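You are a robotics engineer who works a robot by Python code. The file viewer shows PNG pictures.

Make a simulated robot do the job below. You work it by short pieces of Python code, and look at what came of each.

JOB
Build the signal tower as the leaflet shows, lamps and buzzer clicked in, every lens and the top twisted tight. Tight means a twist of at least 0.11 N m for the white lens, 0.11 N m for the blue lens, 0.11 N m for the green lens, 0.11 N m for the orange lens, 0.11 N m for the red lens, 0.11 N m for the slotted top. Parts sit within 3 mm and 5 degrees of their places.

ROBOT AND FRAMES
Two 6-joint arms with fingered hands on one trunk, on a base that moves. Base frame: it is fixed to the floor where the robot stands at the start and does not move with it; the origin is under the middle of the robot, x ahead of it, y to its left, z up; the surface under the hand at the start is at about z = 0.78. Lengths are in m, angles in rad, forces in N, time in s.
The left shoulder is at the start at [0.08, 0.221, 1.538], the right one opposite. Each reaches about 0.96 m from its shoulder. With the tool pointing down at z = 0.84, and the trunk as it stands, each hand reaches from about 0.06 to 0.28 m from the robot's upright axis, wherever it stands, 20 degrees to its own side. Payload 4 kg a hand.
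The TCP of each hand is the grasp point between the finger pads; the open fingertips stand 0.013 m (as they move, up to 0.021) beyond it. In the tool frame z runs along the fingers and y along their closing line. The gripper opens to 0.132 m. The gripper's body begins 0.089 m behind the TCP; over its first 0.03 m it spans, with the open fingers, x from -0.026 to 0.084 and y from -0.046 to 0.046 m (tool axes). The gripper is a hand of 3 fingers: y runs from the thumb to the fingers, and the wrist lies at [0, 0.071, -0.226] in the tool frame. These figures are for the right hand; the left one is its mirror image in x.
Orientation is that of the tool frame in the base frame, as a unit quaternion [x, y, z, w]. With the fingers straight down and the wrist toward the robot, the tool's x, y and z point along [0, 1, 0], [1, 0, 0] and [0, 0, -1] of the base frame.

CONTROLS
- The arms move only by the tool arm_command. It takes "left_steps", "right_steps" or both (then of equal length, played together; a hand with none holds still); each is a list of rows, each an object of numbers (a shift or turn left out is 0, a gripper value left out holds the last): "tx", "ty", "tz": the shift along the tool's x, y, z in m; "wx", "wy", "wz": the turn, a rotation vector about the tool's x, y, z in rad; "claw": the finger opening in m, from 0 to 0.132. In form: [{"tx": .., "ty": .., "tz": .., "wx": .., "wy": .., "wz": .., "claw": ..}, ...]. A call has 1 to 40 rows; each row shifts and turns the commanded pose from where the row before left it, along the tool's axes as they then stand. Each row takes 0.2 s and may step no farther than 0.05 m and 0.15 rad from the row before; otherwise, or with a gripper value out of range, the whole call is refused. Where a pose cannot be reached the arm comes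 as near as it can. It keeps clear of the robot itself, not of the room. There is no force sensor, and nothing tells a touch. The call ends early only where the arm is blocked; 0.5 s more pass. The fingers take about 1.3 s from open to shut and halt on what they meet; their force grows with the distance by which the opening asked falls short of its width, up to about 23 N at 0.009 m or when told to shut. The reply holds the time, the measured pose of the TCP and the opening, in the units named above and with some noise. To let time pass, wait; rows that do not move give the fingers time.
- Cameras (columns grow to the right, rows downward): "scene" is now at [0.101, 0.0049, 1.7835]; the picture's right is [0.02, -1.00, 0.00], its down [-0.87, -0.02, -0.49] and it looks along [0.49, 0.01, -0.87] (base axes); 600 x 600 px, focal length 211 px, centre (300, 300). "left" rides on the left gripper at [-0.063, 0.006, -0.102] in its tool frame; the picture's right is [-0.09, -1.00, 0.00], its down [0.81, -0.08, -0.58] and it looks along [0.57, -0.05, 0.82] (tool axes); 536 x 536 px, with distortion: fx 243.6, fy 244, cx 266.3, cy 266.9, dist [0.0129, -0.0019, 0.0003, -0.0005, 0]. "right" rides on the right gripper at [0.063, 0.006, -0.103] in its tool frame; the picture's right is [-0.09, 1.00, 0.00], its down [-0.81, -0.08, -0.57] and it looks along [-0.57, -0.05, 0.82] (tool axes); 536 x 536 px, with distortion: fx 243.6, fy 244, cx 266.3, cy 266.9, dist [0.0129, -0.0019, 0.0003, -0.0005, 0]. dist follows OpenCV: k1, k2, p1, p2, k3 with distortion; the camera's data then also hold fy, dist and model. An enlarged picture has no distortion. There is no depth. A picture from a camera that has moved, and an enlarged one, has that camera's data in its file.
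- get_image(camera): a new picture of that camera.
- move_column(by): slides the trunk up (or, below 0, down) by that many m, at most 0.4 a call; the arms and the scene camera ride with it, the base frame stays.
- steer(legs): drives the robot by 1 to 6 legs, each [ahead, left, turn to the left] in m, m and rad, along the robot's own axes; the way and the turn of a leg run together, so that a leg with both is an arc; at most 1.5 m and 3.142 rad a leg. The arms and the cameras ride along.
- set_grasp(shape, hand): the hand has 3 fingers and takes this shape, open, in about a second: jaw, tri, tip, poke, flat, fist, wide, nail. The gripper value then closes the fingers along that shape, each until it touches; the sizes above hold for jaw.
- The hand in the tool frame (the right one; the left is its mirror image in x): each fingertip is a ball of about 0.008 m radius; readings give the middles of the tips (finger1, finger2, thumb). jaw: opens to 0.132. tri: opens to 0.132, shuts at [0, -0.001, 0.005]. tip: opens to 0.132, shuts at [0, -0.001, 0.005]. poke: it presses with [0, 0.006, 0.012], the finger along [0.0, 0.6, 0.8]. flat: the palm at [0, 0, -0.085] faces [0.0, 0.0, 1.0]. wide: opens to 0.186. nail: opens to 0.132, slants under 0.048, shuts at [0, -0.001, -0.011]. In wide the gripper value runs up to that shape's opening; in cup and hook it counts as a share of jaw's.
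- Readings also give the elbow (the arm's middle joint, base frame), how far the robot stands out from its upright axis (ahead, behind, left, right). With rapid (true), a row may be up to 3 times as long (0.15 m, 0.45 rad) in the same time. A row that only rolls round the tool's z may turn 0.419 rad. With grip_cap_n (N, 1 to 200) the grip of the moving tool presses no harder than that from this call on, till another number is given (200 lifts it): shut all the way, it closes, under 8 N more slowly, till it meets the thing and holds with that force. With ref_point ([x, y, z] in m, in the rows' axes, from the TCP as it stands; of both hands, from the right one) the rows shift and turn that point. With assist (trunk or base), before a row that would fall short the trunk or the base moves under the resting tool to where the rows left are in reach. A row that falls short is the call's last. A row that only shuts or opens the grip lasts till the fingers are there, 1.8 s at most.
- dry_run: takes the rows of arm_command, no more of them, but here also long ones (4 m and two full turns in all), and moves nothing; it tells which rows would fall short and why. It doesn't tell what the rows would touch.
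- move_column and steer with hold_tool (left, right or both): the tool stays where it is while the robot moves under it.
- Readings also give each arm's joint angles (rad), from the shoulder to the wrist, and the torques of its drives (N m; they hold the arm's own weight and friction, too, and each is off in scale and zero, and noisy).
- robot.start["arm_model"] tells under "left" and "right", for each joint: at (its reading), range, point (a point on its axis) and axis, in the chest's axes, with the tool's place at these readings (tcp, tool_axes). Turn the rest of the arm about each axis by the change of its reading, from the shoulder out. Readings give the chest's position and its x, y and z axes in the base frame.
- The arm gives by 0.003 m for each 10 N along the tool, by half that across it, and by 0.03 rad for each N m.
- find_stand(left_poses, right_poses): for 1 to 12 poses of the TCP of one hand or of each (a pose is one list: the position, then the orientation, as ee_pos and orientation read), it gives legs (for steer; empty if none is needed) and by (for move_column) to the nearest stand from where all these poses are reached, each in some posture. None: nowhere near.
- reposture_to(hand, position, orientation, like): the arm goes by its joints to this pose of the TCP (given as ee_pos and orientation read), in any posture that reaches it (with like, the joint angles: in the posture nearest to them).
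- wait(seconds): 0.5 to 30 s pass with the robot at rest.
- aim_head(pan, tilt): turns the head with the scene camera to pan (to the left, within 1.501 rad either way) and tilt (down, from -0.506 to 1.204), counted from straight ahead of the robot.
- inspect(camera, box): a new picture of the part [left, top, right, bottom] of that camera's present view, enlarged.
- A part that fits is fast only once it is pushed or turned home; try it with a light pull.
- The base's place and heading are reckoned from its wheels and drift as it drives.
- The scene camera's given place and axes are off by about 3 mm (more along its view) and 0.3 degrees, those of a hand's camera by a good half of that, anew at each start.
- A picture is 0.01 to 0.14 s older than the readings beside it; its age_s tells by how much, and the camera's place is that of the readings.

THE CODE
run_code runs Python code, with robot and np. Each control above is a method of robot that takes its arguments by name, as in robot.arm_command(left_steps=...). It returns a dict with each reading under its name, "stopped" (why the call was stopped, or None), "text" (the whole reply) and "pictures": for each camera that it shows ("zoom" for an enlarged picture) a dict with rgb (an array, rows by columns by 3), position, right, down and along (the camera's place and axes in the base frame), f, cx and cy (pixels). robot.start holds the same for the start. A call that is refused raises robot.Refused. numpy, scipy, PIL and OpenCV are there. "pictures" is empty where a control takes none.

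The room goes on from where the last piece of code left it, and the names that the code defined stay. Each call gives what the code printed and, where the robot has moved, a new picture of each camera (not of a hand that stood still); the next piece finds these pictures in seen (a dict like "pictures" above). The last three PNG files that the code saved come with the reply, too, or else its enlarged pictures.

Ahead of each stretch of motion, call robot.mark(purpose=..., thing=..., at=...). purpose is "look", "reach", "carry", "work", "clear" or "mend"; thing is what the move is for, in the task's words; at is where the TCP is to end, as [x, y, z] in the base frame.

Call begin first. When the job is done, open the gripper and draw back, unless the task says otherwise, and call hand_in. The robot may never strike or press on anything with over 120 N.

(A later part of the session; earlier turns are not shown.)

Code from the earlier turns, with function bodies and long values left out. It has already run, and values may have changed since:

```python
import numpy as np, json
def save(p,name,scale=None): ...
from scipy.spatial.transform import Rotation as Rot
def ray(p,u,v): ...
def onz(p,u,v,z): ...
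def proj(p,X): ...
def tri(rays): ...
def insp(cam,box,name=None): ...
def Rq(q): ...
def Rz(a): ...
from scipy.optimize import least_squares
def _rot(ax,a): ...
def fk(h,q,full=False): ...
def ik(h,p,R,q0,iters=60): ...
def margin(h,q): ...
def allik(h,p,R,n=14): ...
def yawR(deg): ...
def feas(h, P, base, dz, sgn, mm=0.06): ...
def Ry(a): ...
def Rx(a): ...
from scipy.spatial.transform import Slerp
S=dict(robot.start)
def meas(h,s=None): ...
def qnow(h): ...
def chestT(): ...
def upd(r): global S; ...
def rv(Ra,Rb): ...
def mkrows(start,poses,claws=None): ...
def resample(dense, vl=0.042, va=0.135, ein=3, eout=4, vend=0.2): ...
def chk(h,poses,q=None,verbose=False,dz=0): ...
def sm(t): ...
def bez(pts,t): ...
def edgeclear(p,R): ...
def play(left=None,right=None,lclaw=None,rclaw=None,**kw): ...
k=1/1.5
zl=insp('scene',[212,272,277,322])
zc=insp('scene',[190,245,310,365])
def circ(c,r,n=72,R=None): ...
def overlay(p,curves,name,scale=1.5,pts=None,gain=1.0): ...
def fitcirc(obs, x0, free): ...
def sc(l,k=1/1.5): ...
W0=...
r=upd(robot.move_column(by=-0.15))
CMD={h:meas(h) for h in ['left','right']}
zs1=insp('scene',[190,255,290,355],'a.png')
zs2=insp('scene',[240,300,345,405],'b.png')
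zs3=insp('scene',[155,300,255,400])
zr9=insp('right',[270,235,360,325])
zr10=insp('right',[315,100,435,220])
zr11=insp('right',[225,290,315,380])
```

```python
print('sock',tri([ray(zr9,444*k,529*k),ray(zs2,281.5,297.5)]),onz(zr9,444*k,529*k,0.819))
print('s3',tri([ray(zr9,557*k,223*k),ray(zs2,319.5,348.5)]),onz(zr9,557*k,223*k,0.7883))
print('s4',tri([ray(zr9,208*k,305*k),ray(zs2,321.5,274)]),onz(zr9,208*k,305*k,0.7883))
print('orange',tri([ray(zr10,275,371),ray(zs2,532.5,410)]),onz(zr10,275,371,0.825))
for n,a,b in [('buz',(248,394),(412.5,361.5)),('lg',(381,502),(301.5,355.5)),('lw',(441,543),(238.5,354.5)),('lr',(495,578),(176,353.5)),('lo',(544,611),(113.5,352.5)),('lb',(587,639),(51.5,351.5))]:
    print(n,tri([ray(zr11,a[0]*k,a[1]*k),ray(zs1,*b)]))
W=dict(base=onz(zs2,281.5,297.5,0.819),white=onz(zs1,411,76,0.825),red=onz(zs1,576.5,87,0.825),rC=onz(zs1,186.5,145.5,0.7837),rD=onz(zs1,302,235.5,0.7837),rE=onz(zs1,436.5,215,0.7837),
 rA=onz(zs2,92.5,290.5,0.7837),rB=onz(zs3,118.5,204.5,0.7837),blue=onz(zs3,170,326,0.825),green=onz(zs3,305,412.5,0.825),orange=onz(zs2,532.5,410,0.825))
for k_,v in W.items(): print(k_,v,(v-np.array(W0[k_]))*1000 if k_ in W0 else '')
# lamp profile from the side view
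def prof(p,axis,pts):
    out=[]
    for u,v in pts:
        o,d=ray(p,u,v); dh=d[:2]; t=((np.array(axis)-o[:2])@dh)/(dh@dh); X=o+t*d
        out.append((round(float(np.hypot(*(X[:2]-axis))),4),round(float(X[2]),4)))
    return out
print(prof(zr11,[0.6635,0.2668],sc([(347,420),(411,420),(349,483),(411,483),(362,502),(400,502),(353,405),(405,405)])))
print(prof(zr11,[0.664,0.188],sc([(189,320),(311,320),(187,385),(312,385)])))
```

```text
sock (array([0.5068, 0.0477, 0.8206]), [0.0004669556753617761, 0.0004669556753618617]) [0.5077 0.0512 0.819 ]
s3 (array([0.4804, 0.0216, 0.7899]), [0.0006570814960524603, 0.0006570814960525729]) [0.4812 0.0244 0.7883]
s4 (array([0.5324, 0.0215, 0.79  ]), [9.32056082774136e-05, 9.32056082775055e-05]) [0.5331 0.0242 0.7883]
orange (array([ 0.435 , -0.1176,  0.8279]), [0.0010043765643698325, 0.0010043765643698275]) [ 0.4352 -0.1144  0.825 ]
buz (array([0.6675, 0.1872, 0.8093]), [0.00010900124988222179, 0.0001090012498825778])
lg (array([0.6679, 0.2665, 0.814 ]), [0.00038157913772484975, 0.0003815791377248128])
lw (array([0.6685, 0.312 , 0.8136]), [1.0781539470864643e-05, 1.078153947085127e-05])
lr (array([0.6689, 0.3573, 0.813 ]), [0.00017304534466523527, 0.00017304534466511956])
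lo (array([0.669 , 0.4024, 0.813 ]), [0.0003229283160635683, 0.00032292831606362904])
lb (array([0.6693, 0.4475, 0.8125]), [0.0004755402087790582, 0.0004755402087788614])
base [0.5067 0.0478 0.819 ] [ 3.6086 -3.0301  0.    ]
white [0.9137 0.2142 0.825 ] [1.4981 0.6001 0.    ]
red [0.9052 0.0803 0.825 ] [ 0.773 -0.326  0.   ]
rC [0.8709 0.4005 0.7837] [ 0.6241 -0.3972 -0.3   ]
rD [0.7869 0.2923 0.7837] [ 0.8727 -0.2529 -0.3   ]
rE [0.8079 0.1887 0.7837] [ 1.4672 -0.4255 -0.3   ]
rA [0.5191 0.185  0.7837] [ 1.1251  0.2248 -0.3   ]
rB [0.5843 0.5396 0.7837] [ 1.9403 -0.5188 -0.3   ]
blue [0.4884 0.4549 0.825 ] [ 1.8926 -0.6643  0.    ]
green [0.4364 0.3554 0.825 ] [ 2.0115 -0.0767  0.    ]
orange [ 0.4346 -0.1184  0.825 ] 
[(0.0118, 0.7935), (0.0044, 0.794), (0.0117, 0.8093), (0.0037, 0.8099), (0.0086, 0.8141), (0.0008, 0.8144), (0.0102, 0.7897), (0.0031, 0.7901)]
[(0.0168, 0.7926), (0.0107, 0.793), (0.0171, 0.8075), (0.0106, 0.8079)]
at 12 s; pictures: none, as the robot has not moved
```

```python
def gik(h,p,R,seed,dz=0):
    c,A=chestT(); c=c+[0,0,dz]; return ik(h,A.T@(p-c),A.T@R,seed)
def gfk(h,q):
    c,A=chestT(); p,R=fk(h,q); return c+A@p,A@R
LAMP=dict(w=np.array([0.6675,0.3115]),b=np.array([0.668,0.4468]),g=np.array([0.6673,0.2665]),o=np.array([0.6678,0.4017]),r=np.array([0.6677,0.3566]))
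YL=-145
Pg=np.r_[LAMP['w'],0.875]; Rg=yawR(YL)
qg,e=gik('left',Pg,Rg,[0.1,0.3,1.5,-0.3,-1.2,-2.5]); print(qg,e)
q0=qnow('left'); p0,R0=gfk('left',q0); off0=CMD['left'][0]-p0
dense=[]
for t in np.linspace(0,1,101):
    p,R=gfk('left',q0+(qg-q0)*t)
    dense.append((p+off0*(1-t)+np.array([0,0,0.075*np.sin(np.pi*t)**1.3*t**0.3]),R))
dense[0]=CMD['left']; dense[-1]=(Pg,Rg)
poses=resample(dense)
chk('left',poses,verbose=True)
print(robot.dry_run(left_steps=mkrows(CMD['left'],poses))['text'])
```

```text
[ 0.1472 -0.0443  1.9797 -0.3029 -1.306  -2.6929] 6.248244980716686e-06
0 [0.4601 0.7275 0.8531] [ 1.0837  0.5544  1.0912 -0.6517 -1.913  -1.2684] 0.0 elbow [0.3669 0.4223 1.0912]
1 [0.4786 0.7157 0.8528] [ 1.0506  0.5329  1.1302 -0.641  -1.8971 -1.3236] 0.0 elbow [0.3704 0.413  1.0863]
2 [0.5046 0.6965 0.8553] [ 1.001   0.5012  1.1942 -0.6257 -1.8786 -1.4098] 0.0 elbow [0.3746 0.3991 1.0794]
3 [0.5285 0.676  0.86  ] [ 0.9515  0.4707  1.2613 -0.6104 -1.8639 -1.4976] 0.0 elbow [0.3778 0.3854 1.073 ]
4 [0.5504 0.6542 0.8663] [ 0.902   0.4415  1.3291 -0.5946 -1.8514 -1.5859] 0.0 elbow [0.3801 0.372  1.0672]
5 [0.5702 0.6316 0.8735] [ 0.8525  0.4137  1.3959 -0.5782 -1.8397 -1.6734] 0.0 elbow [0.3815 0.359  1.0619]
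6 [0.5879 0.6083 0.8809] [ 0.803   0.3869  1.4607 -0.5609 -1.8276 -1.7594] 0.0 elbow [0.3821 0.3464 1.0571]
7 [0.6035 0.5844 0.8878] [ 0.7535  0.3607  1.5225 -0.5426 -1.8139 -1.8433] 0.0 elbow [0.3818 0.3342 1.0525]
8 [0.6171 0.5603 0.8939] [ 0.7039  0.3344  1.5806 -0.5234 -1.7973 -1.9247] 0.0 elbow [0.3805 0.3222 1.0482]
9 [0.6289 0.5361 0.8987] [ 0.6543  0.3076  1.6347 -0.5033 -1.777  -2.0032] 0.0 elbow [0.3782 0.3105 1.0441]
10 [0.6388 0.5119 0.9018] [ 0.6045  0.2796  1.6846 -0.4824 -1.752  -2.0788] 0.0 elbow [0.3745 0.2989 1.04  ]
11 [0.647  0.4879 0.9031] [ 0.5546  0.2499  1.73   -0.4611 -1.7214 -2.1515] 0.0 elbow [0.3694 0.2876 1.036 ]
12 [0.6537 0.4642 0.9025] [ 0.5046  0.2182  1.7711 -0.4395 -1.685  -2.2218] 0.0 elbow [0.3628 0.2765 1.032 ]
13 [0.659  0.4409 0.9001] [ 0.4544  0.1844  1.8078 -0.418  -1.6423 -2.2899] 0.0 elbow [0.3546 0.2659 1.0282]
14 [0.6629 0.4181 0.8961] [ 0.4039  0.1486  1.8405 -0.397  -1.5937 -2.3565] 0.0 elbow [0.3449 0.256  1.0246]
15 [0.6657 0.3957 0.891 ] [ 0.3532  0.1111  1.8697 -0.3767 -1.5397 -2.4221] 0.0 elbow [0.3337 0.2468 1.0214]
16 [0.6674 0.3739 0.8854] [ 0.3022  0.0723  1.8962 -0.3572 -1.4814 -2.4876] 0.0 elbow [0.3213 0.2388 1.0186]
17 [0.6683 0.3526 0.8799] [ 0.2509  0.0329  1.9215 -0.3387 -1.4206 -2.5538] 0.0 elbow [0.308  0.2319 1.0163]
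18 [0.6683 0.3359 0.8764] [ 0.2096  0.0014  1.9422 -0.3243 -1.372  -2.6078] 0.0 elbow [0.2969 0.2275 1.0148]
19 [0.668  0.3236 0.8747] [ 0.1784 -0.0219  1.9592 -0.3137 -1.337  -2.6494] 0.0 elbow [0.2885 0.2247 1.014 ]
20 [0.6677 0.3155 0.8745] [ 0.1576 -0.0371  1.9721 -0.3066 -1.3154 -2.6781] 0.0 elbow [0.283  0.2232 1.0136]
21 [0.6675 0.3115 0.875 ] [ 0.1472 -0.0443  1.9798 -0.303  -1.306  -2.6929] 0.0 elbow [0.2803 0.2226 1.0134]
chk left: n=22 margin 0.094 err 0.0000 maxdq 0.09 elbow z 1.013 qend [ 0.15 -0.04  1.98 -0.3  -1.31 -2.69]
every row is in reach
left fingertips at the last pose, as now bent (base frame): [[0.598, 0.279, 0.87], [0.612, 0.259, 0.87], [0.727, 0.354, 0.872]]
at 12 s; pictures: scene
```

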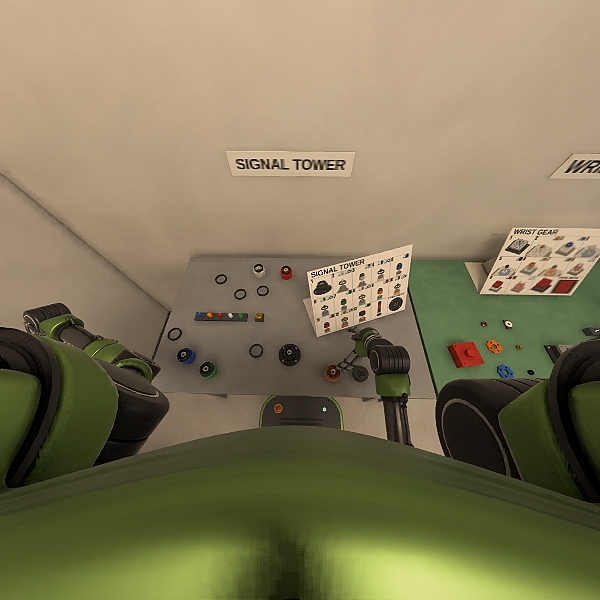

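```python
robot.mark(purpose='reach',thing='white lamp',at=[float(LAMP['w'][0]),float(LAMP['w'][1]),0.818])
n=len(poses); cl=[None]*n
for i in range(4,n-3): cl[i]=0.132+(0.038-0.132)*(i-3)/(n-7)
r=play(left=poses,lclaw=cl)
print(S['left_fingertips'],S['left_joint angles'],S['chest position'])
def look(cam,X,half=45,name=None,scale=1.5,gain=1.0):
    p=robot.get_image(camera=cam)['pictures'][cam]
    u,v=proj(p,X)[0]; Wd=p['rgb'].shape[1]
    u=float(np.clip(u,half,Wd-half)); v=float(np.clip(v,half,Wd-half))
    z=insp(cam,[round(u-half),round(v-half),round(u-half)+2*half,round(v-half)+2*half])
    if name: overlay(z,[],name,scale,gain=gain)
    return z
zL1=look('left',np.r_[LAMP['w'],0.805],45)
overlay(zL1,[circ(np.r_[LAMP['w'],0.814],0.005),circ(np.r_[LAMP['w'],0.810],0.008),circ(np.r_[LAMP['w'],0.792],0.008)],'a.png')
zL1b=look('left',[0.507,0.048,0.81],45,'b.png')
```

```text
left at [0.6645 0.3116 0.876 ] err mm [-3.   0.1  1. ] rot err [ 0.0027  0.0009 -0.0032] w 0.0382 t 17.4
[[-0.0122, 0.0275, 0.0048], [0.0122, 0.0268, 0.0052], [-0.0005, -0.0274, 0.0039]] [0.147, -0.054, 0.0, 1.998, -0.302, -1.311, -2.697] [0.1821, -0.0009, 1.3881]
at 17 s; pictures: scene, left, a.png, b.png
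```

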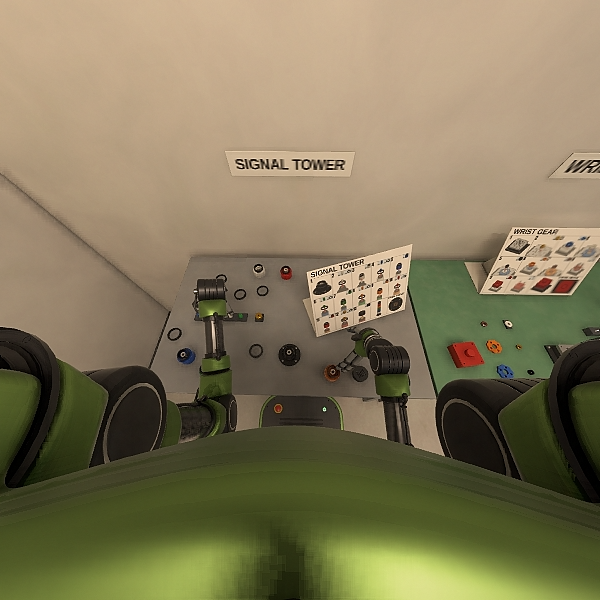

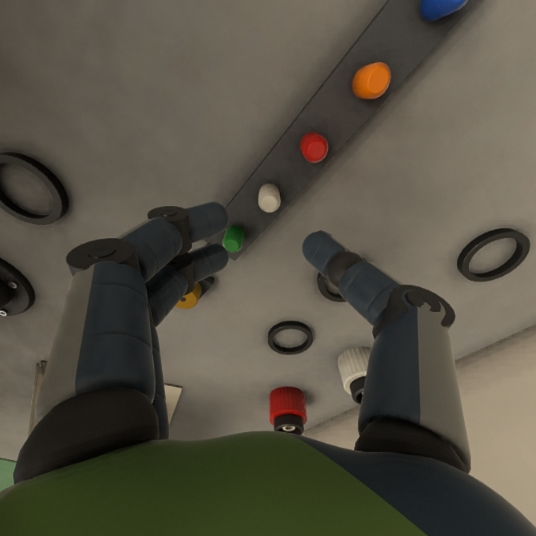

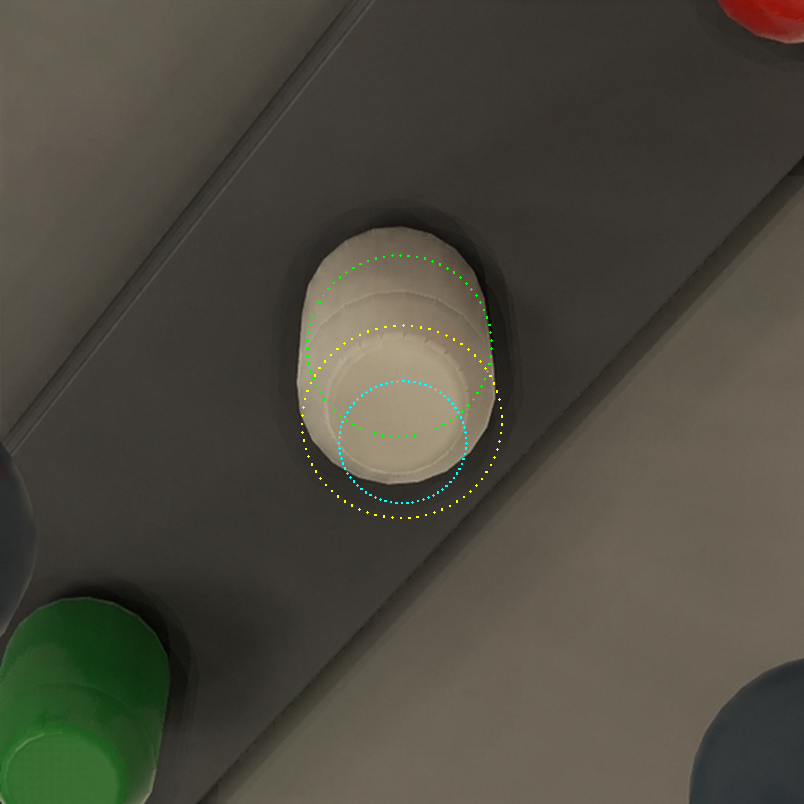

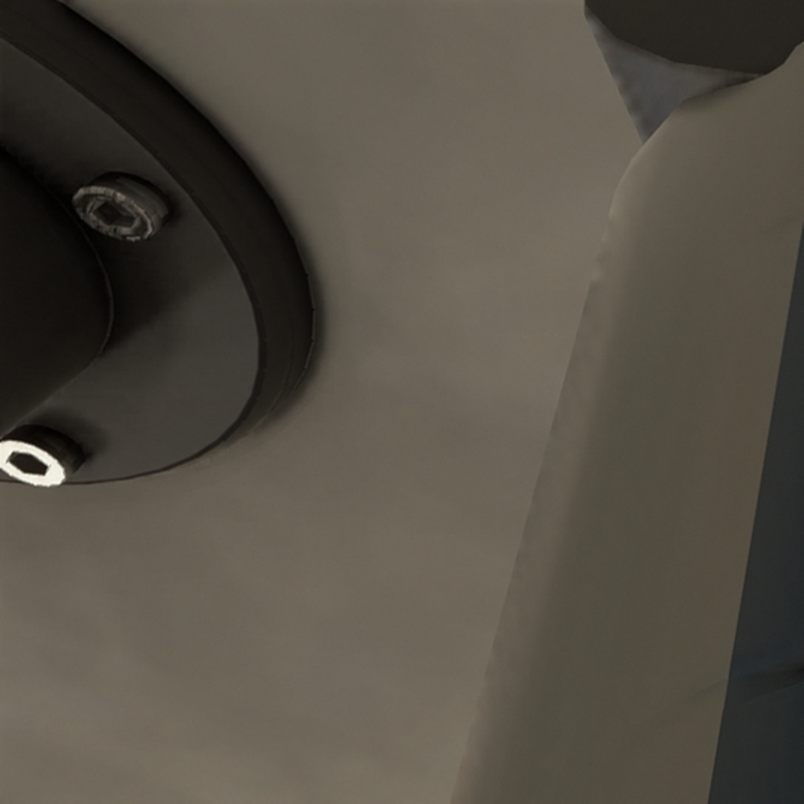

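```python
def tips(h,s=None):
    s=s or S; p,R=meas(h,s); return p+np.array(s[h+'_fingertips'])@R.T
def sph(p,c,r):
    d=c-np.array(p['position']); D=np.linalg.norm(d); d/=D
    a=np.cross(d,[0.3,0.5,0.8]); a/=np.linalg.norm(a); b=np.cross(d,a)
    return circ(c-d*r*r/D,r*np.sqrt(1-r*r/D/D),60,np.stack([a,b,d],1))
zt=insp('left',[180,160,360,340])
overlay(zt,[sph(zt,c,0.008) for c in tips('left')],'a.png',scale=2,gain=1.6)
pl,Rl=meas('left')
print('cam in tool',Rl.T@(zt['position']-pl),Rl.T@zt['along'],Rl.T@zt['right'])
zt2=look('right',np.r_[LAMP['w'],0.84],45)
overlay(zt2,[sph(zt2,c,0.008) for c in tips('left')],'b.png',scale=2,gain=1.6)
zt3=insp('right',[80,170,460,330])
overlay(zt3,[sph(zt3,c,0.008) for c in tips('right')],'c.png',scale=2,gain=1.6)
```

```text
cam in tool [-0.0621  0.0061 -0.1018] [ 0.5732 -0.0529  0.8177] [-0.0934 -0.9957  0.0011]
at 17 s; pictures: a.png, b.png, c.png
```

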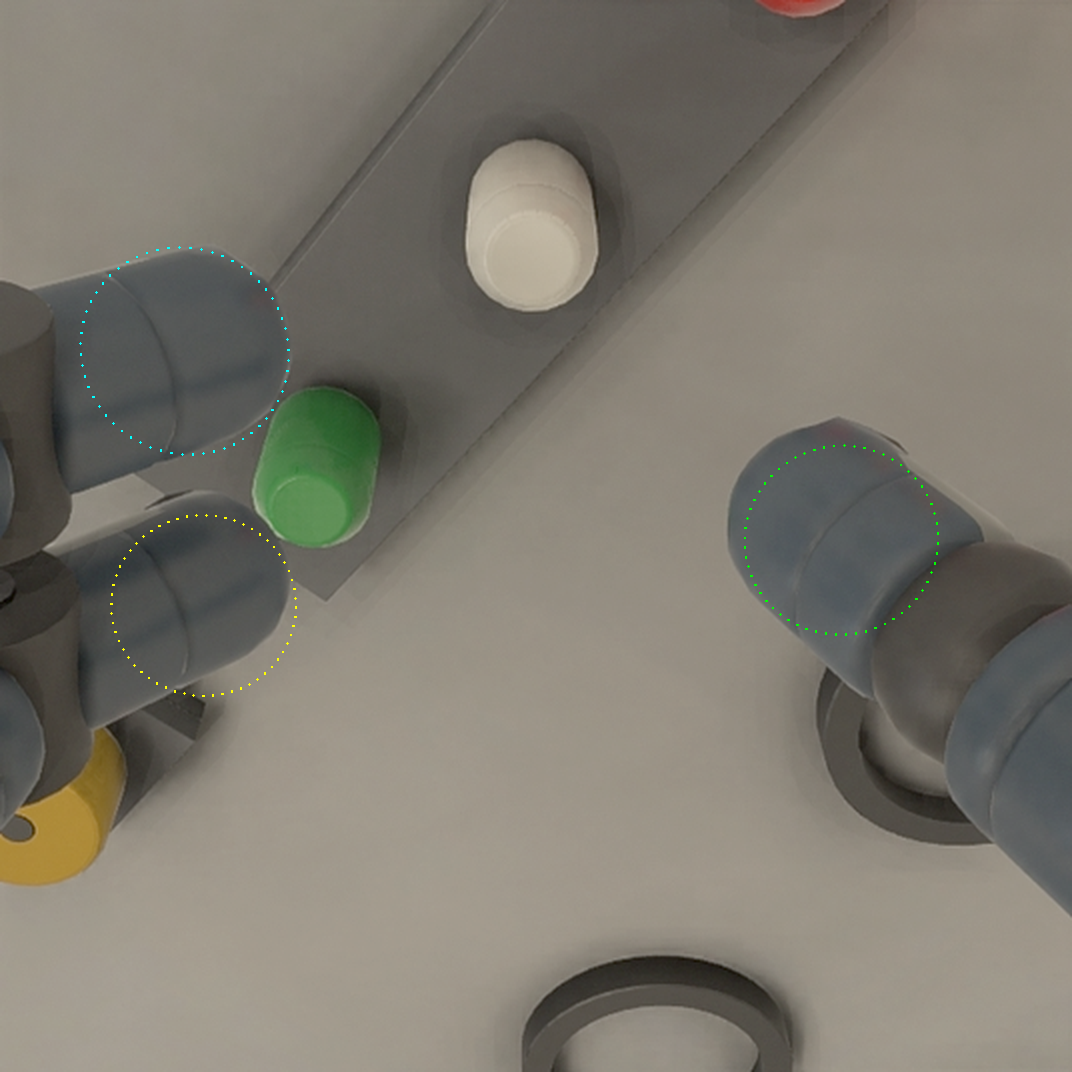

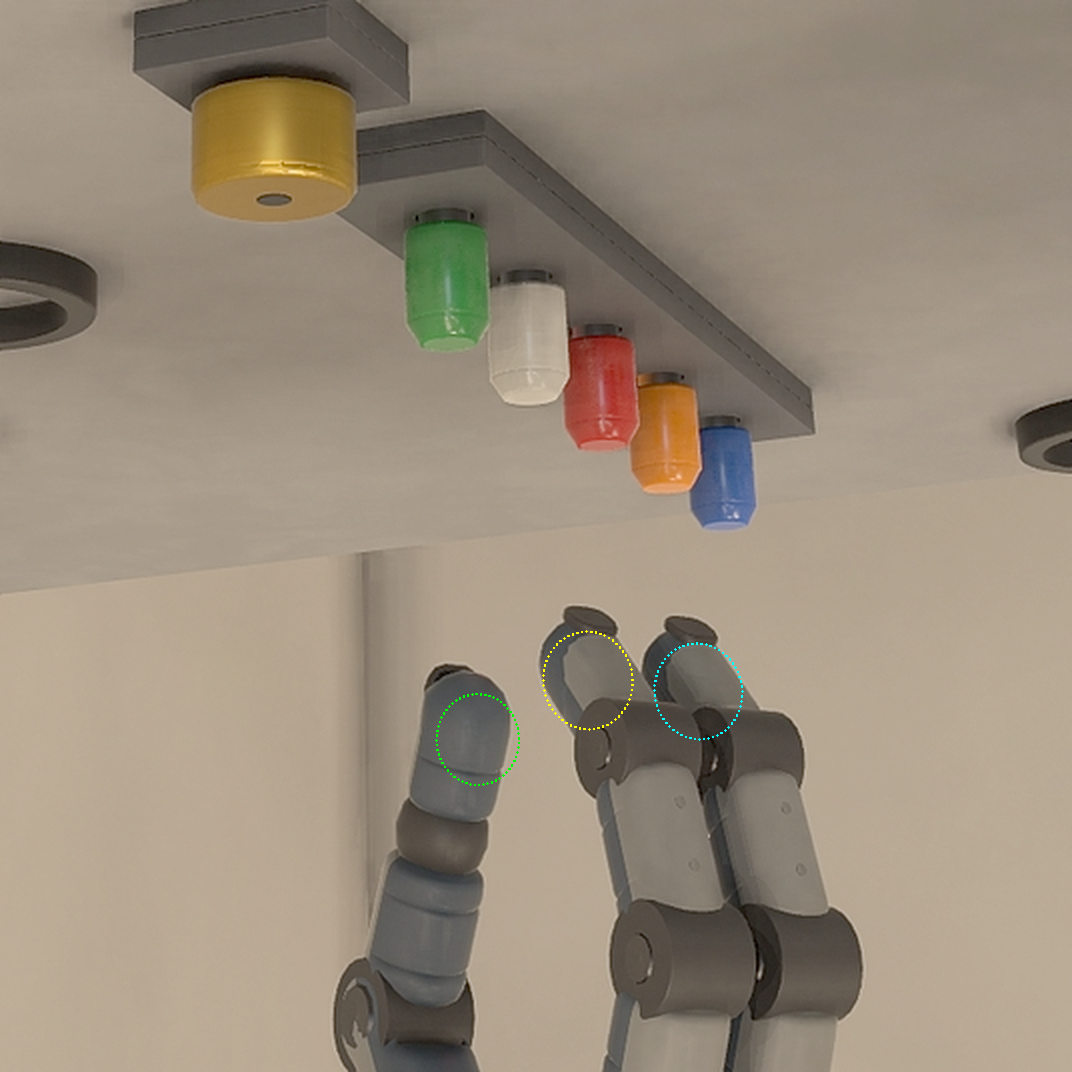

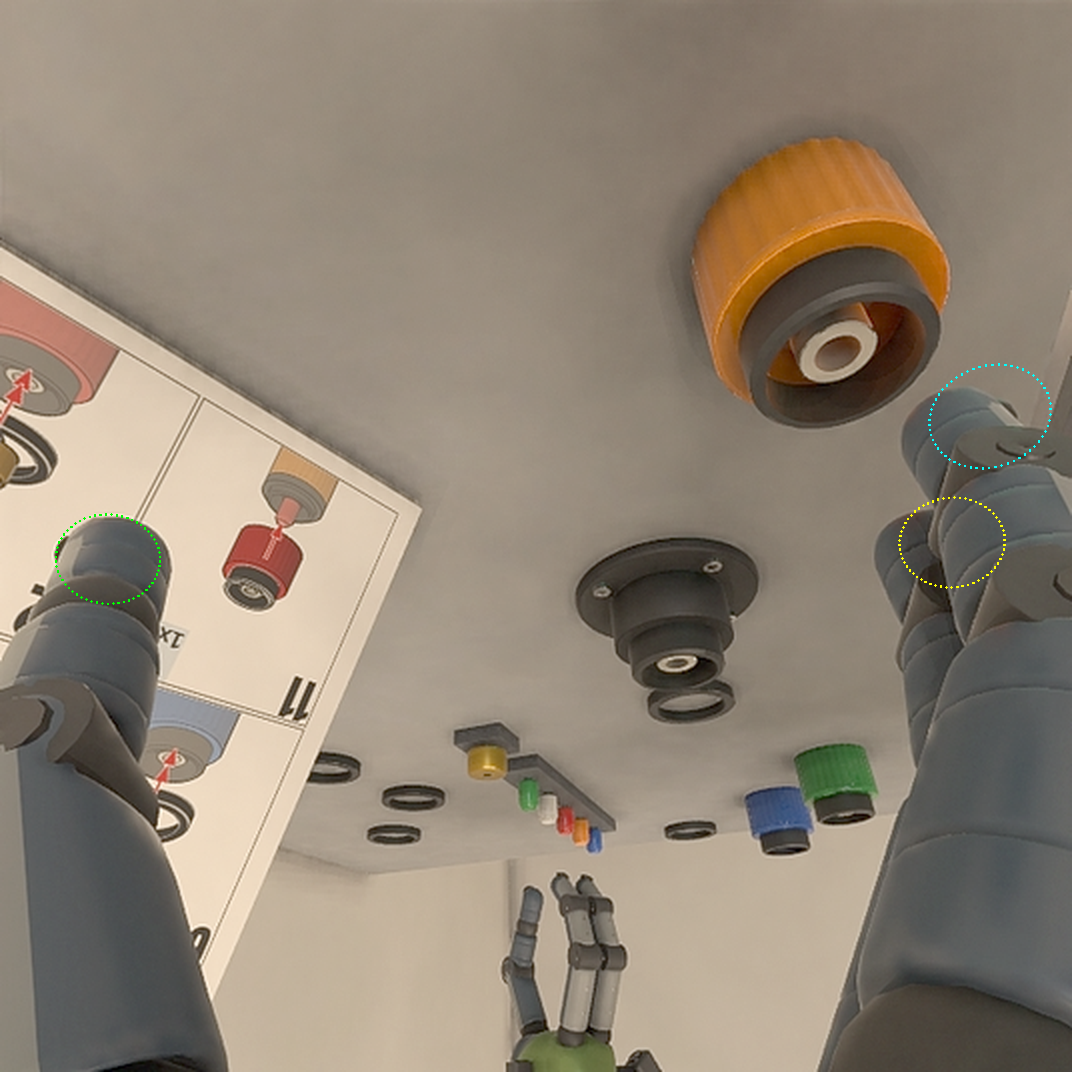

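```python
for z_ in [0.814,0.816]: print(onz(zL1,398*k,410*k,z_))
X,res=tri([ray(zL1,398*k,410*k),ray(zt2,529/2,399/2)]); print(X,res)
def line(h,P,R=None,vl=0.02,va=0.1,ein=2,eout=3,vend=0.25):
    p0,R0=CMD[h]; R=R0 if R is None else R
    sl=Slerp([0,1],Rot.from_matrix([R0,R]))
    return resample([(p0+(np.array(P)-p0)*t,sl(t).as_matrix()) for t in np.linspace(0,1,11)],vl,va,ein,eout,vend)
def sync(h): CMD[h]=meas(h)
Lw=onz(zL1,398*k,410*k,0.815)
sync('left')
Pg=np.r_[Lw[:2],0.8135]-Rg@np.array([-0.0003,0.0024,0]); print(Pg)
r=play(left=line('left',Pg,Rg))
zA=look('left',np.r_[Lw[:2],0.805],60)
overlay(zA,[circ(np.r_[Lw[:2],0.815],0.005),circ(np.r_[Lw[:2],0.811],0.008),circ(np.r_[Lw[:2],0.793],0.008)]+[sph(zA,c,0.008) for c in tips('left')],'a.png',gain=1.3)
zB=look('right',np.r_[Lw[:2],0.81],45)
overlay(zB,[sph(zB,c,0.008) for c in tips('left')],'b.png',gain=1.4)
print(S['left_fingertips'])
```

```text
[0.6655 0.3133 0.814 ]
[0.665  0.3138 0.816 ]
[0.6665 0.3128 0.8133] [0.0008313974587140145, 0.0008313974587139301]
[0.6674 0.3147 0.8135]
left at [0.6681 0.3151 0.8127] err mm [ 0.7  0.4 -0.8] rot err [ 0.0018  0.0035 -0.0005] w 0.0382 t 18.9
[[-0.0122, 0.0275, 0.0048], [0.0122, 0.0268, 0.0052], [-0.0005, -0.0274, 0.0039]]
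at 19 s; pictures: scene, left, a.png, b.png
```

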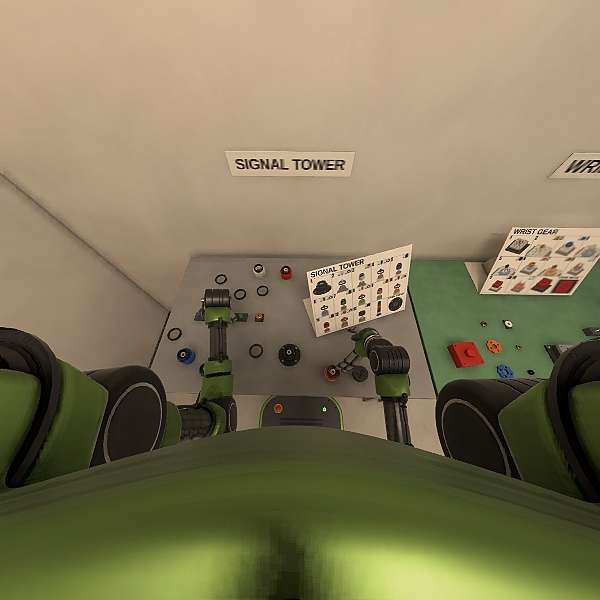

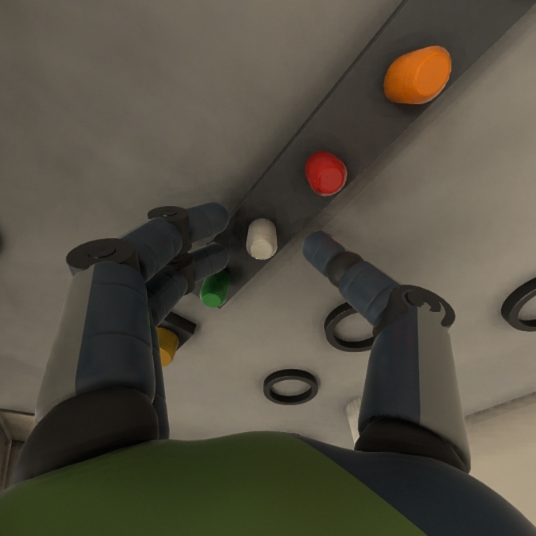

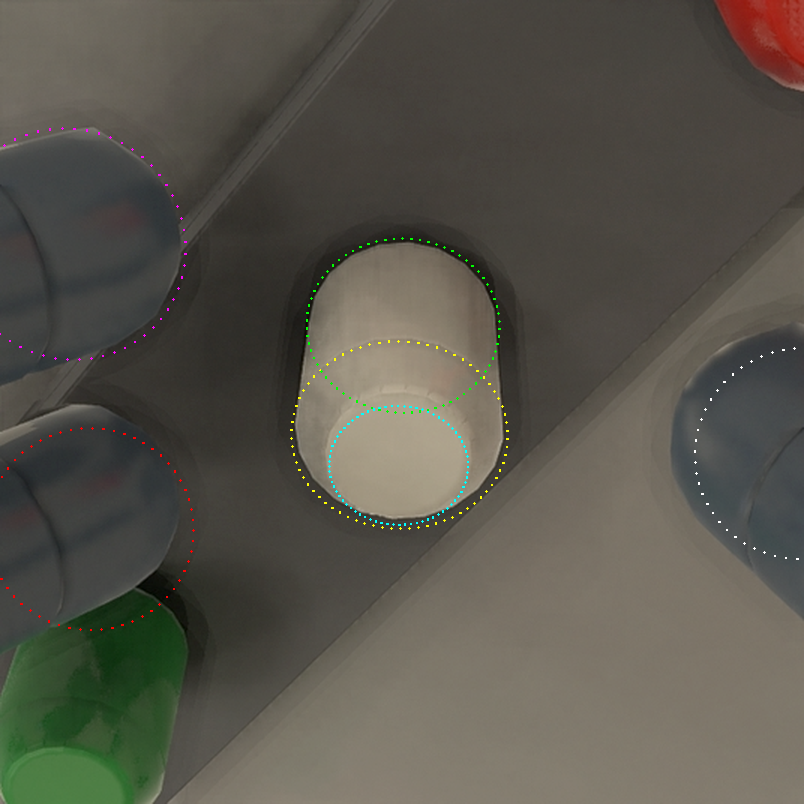

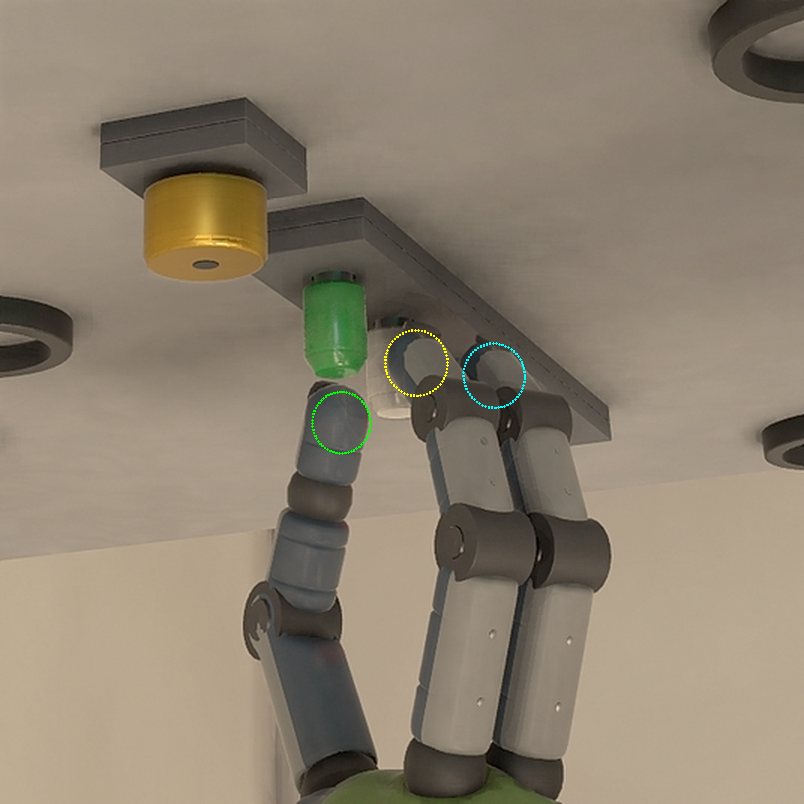

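```python
def grip(h,w,cap=None,n=1):
    kw={} if cap is None else dict(grip_cap_n=cap)
    r=upd(robot.arm_command(**{h+'_steps':[{'claw':w}]+[{}]*(n-1)},**kw))
    p,R=meas(h)
    print(h,'grip w',S[h+'_width'],'tips',S[h+'_fingertips'],'at',p,'err',np.round(1000*(p-CMD[h][0]),1),'t',S['clock'])
    return r
print(tri([ray(zL1,398*k,410*k),ray(zA,398*k,458*k)]))
r=grip('left',0.0,cap=12)
zA2=look('left',np.r_[Lw[:2],0.805],60)
overlay(zA2,[circ(np.r_[Lw[:2],0.814],0.005),circ(np.r_[Lw[:2],0.810],0.008),circ(np.r_[Lw[:2],0.792],0.008)]+[sph(zA2,c,0.008) for c in tips('left')],'a.png',gain=1.3)
zB=look('right',np.r_[Lw[:2],0.81],45,'b.png',gain=1.4)
print(r['text'])
```

```text
(array([0.6659, 0.3127, 0.8119]), [7.698189372810717e-05, 7.698189372810387e-05])
left grip w 0.0073 tips [[-0.012, 0.011, 0.0037], [0.0125, 0.0121, 0.0052], [0.0003, -0.0105, 0.0037]] at [0.6683 0.3149 0.8122] err [ 0.9  0.2 -1.3] t 20.8
clock: 20.8
left_ee_pos: [0.6683, 0.3149, 0.8122]
left_orientation: [0.887, -0.462, -0.002, 0.0]
left_width: 0.0073
left_shape: jaw
left_fingertips: [[-0.012, 0.011, 0.0037], [0.0125, 0.0121, 0.0052], [0.0003, -0.0105, 0.0037]]
left_joint angles: [0.155, -0.073, 0.0, 1.831, -0.318, -1.133, -2.646]
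left_joint torques: [0.56, 6.63, 1.28, 8.83, -0.14, 0.71, -0.09]
left_elbow: [0.2682, 0.2202, 1.0119]
right_ee_pos: [0.5005, -0.1584, 0.8914]
right_orientation: [-0.584, 0.789, 0.112, 0.153]
right_width: 0.1319
right_shape: jaw
right_fingertips: [[0.012, 0.0744, 0.0051], [-0.0116, 0.0746, 0.0052], [-0.0002, -0.0756, 0.004]]
right_joint angles: [-0.028, -0.641, 0.0, 2.423, 0.079, -1.005, -2.693]
right_joint torques: [0.05, -2.31, 0.31, 7.44, 0.16, 0.58, -0.17]
right_elbow: [0.0675, -0.2264, 1.065]
left joints allow a turn about the tool's z of: [0.175, -1.396]
trunk travel left (down, up): [-0.64, 0.2]
robot x, y, heading: [0.1822, 0.0021, -0.002]
stands out: [0.541, 0.29, 0.391, 0.294]
chest position: [0.1821, -0.0009, 1.3881]
chest axes: [[1.0, -0.0013, -0.0009], [0.0013, 1.0, -0.0001], [0.0009, 0.0001, 1.0]]
head pan, tilt: [0.019, 1.054]
at 21 s; pictures: scene, left, a.png, b.png
```

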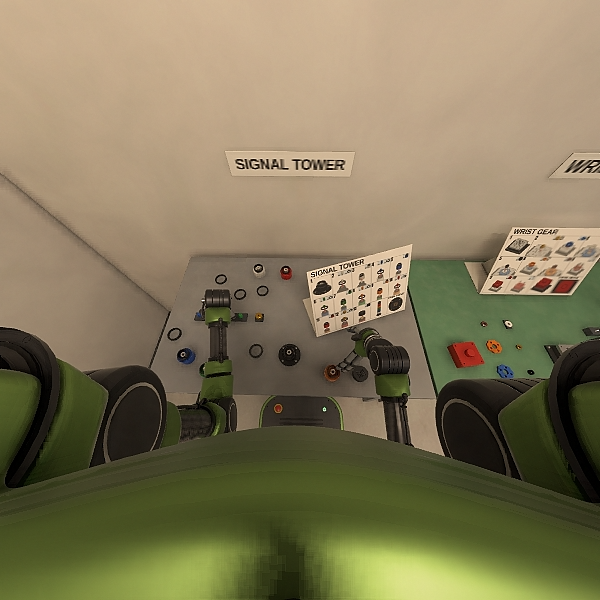

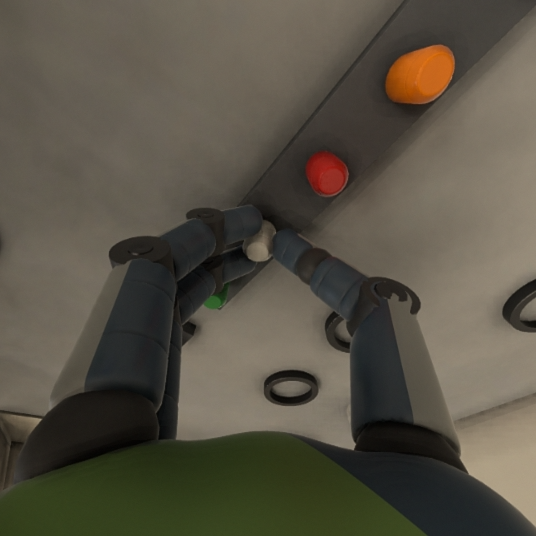

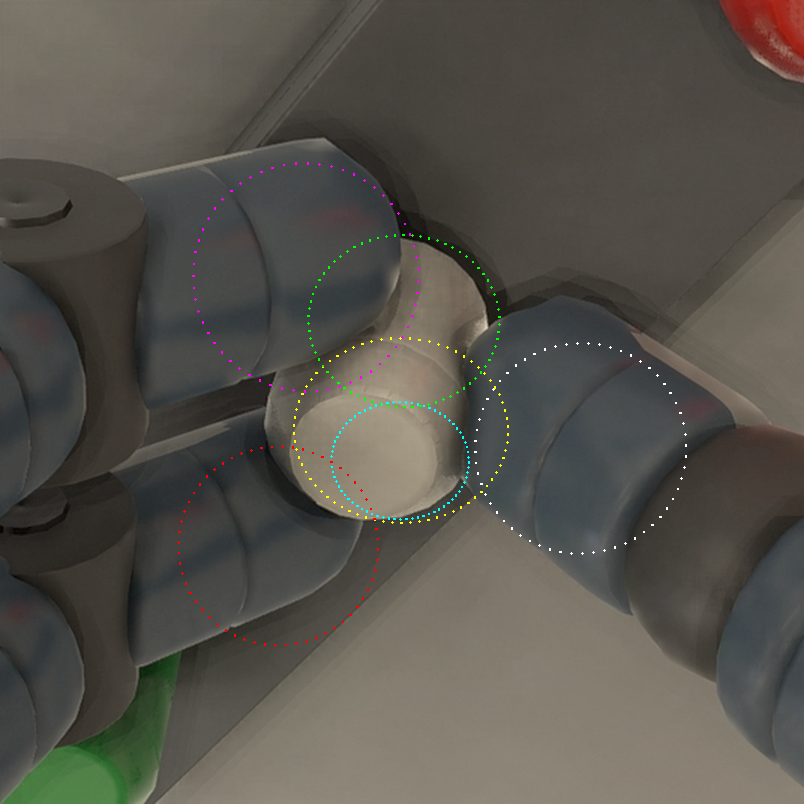

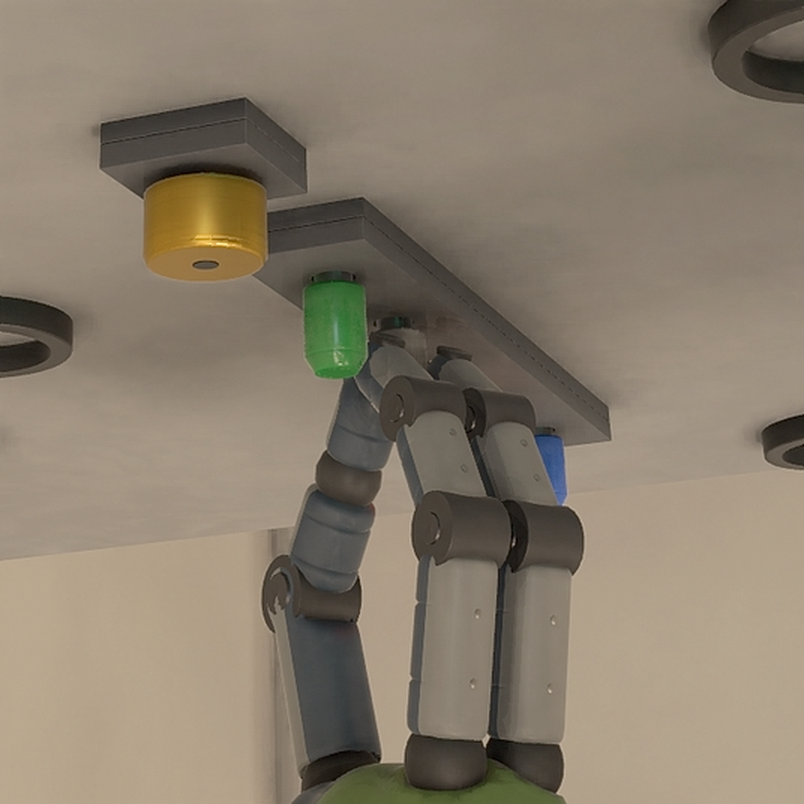

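```python
robot.mark(purpose='carry',thing='white lamp',at=[0.507,0.049,0.843])
p,R=CMD['left']
r=play(left=line('left',p+np.array([0,0,0.035])+R@np.array([0,0.002,0]),vl=0.012,ein=3,eout=1,vend=0.6))
pl,Rl=meas('left')
zA3=look('left',pl+Rl@[0,0.003,0.01],60,'a.png',gain=1.3)
zB3=look('right',pl+Rl@[0,0.003,0.02],45,'b.png',gain=1.4)
print(S['left_fingertips'])
```

```text
left at [0.6665 0.3123 0.8472] err mm [ 0.8 -1.3 -1.3] rot err [ 0.0018  0.0035 -0.0032] w 0.0074 t 22.3
[[-0.0119, 0.0104, 0.0045], [0.0125, 0.0121, 0.0052], [0.0005, -0.01, 0.0032]]
at 22 s; pictures: scene, left, a.png, b.png
```

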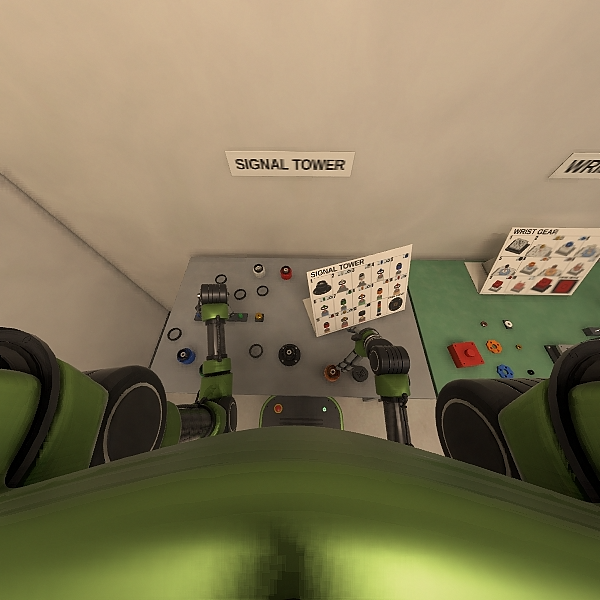

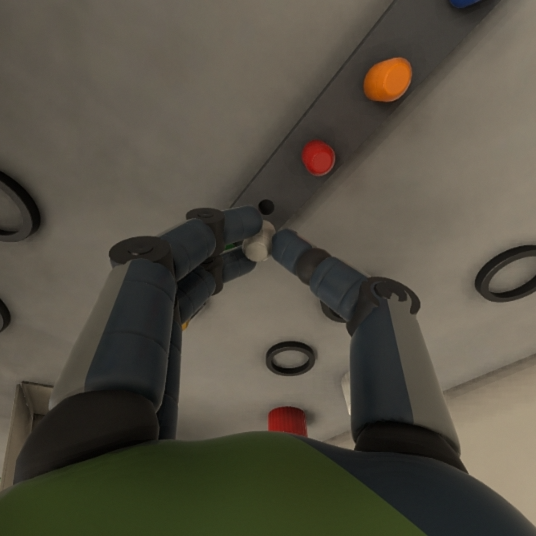

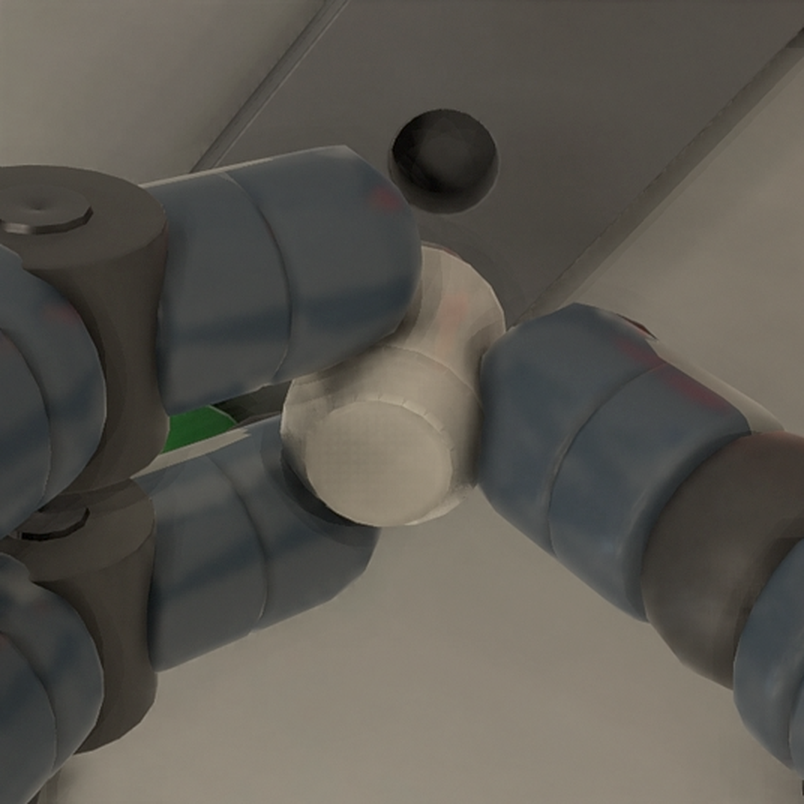

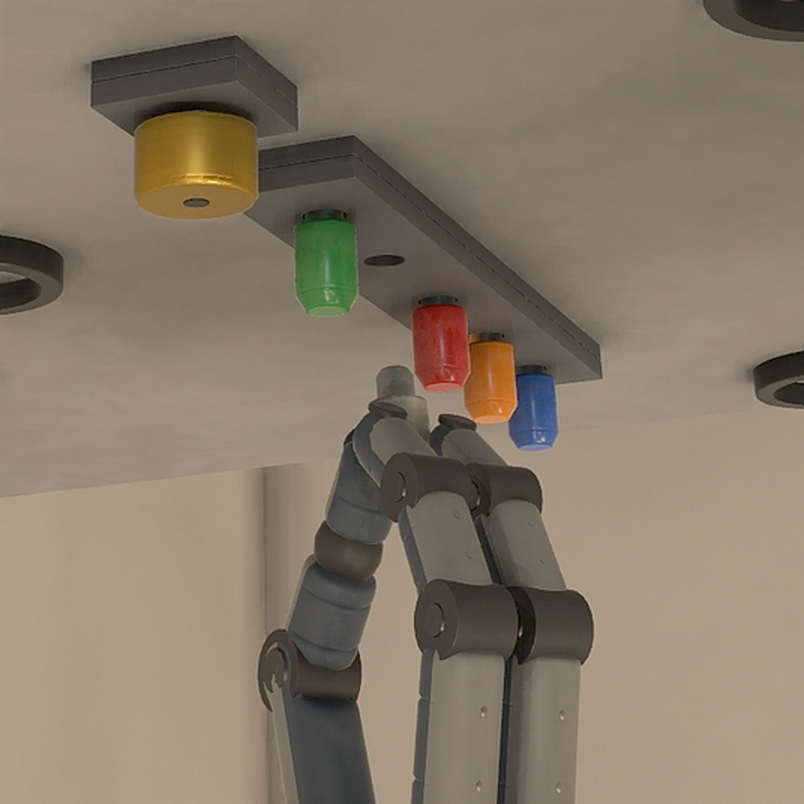

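```python
def axR(tx,ty):
    a=np.array([tx,ty,1.0]); a/=np.linalg.norm(a)
    v=np.cross([0,0,1],a); s=np.linalg.norm(v)
    return Rot.from_rotvec(v/(s+1e-12)*np.arcsin(min(s,1))).as_matrix()
def pdist(uv,poly):
    a=poly[:-1];b=poly[1:];d=b-a
    out=[]
    for x in uv:
        t=np.clip(((x-a)*d).sum(1)/((d*d).sum(1)+1e-12),0,1); e=x-(a+t[:,None]*d); n=np.linalg.norm(e,axis=1); i=n.argmin()
        out.append(n[i]*np.sign(d[i,0]*e[i,1]-d[i,1]*e[i,0]))
    return np.array(out)
def fitrev(obs,x0,sig):
    # obs: (pic,h,r,[(u,v)]) ; x=[x,y,z,tx,ty]; sig: prior sigmas
    x0=np.array(x0,float); sig=np.array(sig,float)
    def res(d):
        x=x0+d*sig; R=axR(x[3],x[4]); out=[d]
        for p,h,r,uv in obs:
            out.append(pdist(np.array(uv,float),proj(p,circ(x[:3]+R[:,2]*h,r,120,R)))/1.0)
        return np.concatenate(out)
    s=least_squares(res,np.zeros(5),diff_step=None,x_scale=1.0); x=x0+s.x*sig
    return x,round(float(np.sqrt(np.mean(s.fun[5:]**2))),2)
def revcurves(x,prof):
    R=axR(x[3],x[4]); return [circ(x[:3]+R[:,2]*h,r,72,R) for h,r in prof]
# untilted lamp, for the profile
x,e=fitrev([(zA,0,0.005,sc([(327,458),(468,460),(398,401),(398,515)])),(zA,-0.0045,0.008,sc([(295,425),(504,430),(330,492),(470,493)])),(zA,-0.022,0.008,sc([(403,242),(340,262),(465,262),(312,305),(494,300)]))],[0.6655,0.3133,0.8135,0,0],[.01,.01,.002,.1,.1]); print(x,e)
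x,e=fitrev([(zA3,0,0.005,sc([(307,460),(451,462),(380,402),(380,519)])),(zA3,-0.0045,0.008,sc([(281,425),(293,383),(400,348),(455,372),(465,495)])),(zA3,-0.022,0.008,sc([(424,243),(460,258),(490,287),(505,325)]))],np.r_[pl+Rl@[0,0.005,-0.0013],0,0],[.01,.01,.001,.1,.1]); print(x,e)
overlay(zA3,revcurves(x,[(0,.005),(-.0045,.008),(-.022,.008)]),'a.png',gain=1.3)
overlay(zB3,revcurves(x,[(0,.005),(-.0045,.008),(-.022,.008),(-.031,.005)]),'b.png',gain=1.3)
ax=axR(x[3],x[4])[:,2]
print('top in tool',Rl.T@(x[:3]-pl),'axis',Rl.T@ax,'tip',Rl.T@(x[:3]-0.031*ax-pl))
```

```text
[ 0.666   0.3124  0.8117 -0.0126  0.0055] 1.03
[ 0.6629  0.3092  0.8466 -0.0693 -0.0565] 2.09
top in tool [0.0005 0.0048 0.0006] axis [ 0.0033  0.0906 -0.9959] tip [0.0004 0.002  0.0315]
at 22 s; pictures: a.png, b.png
```

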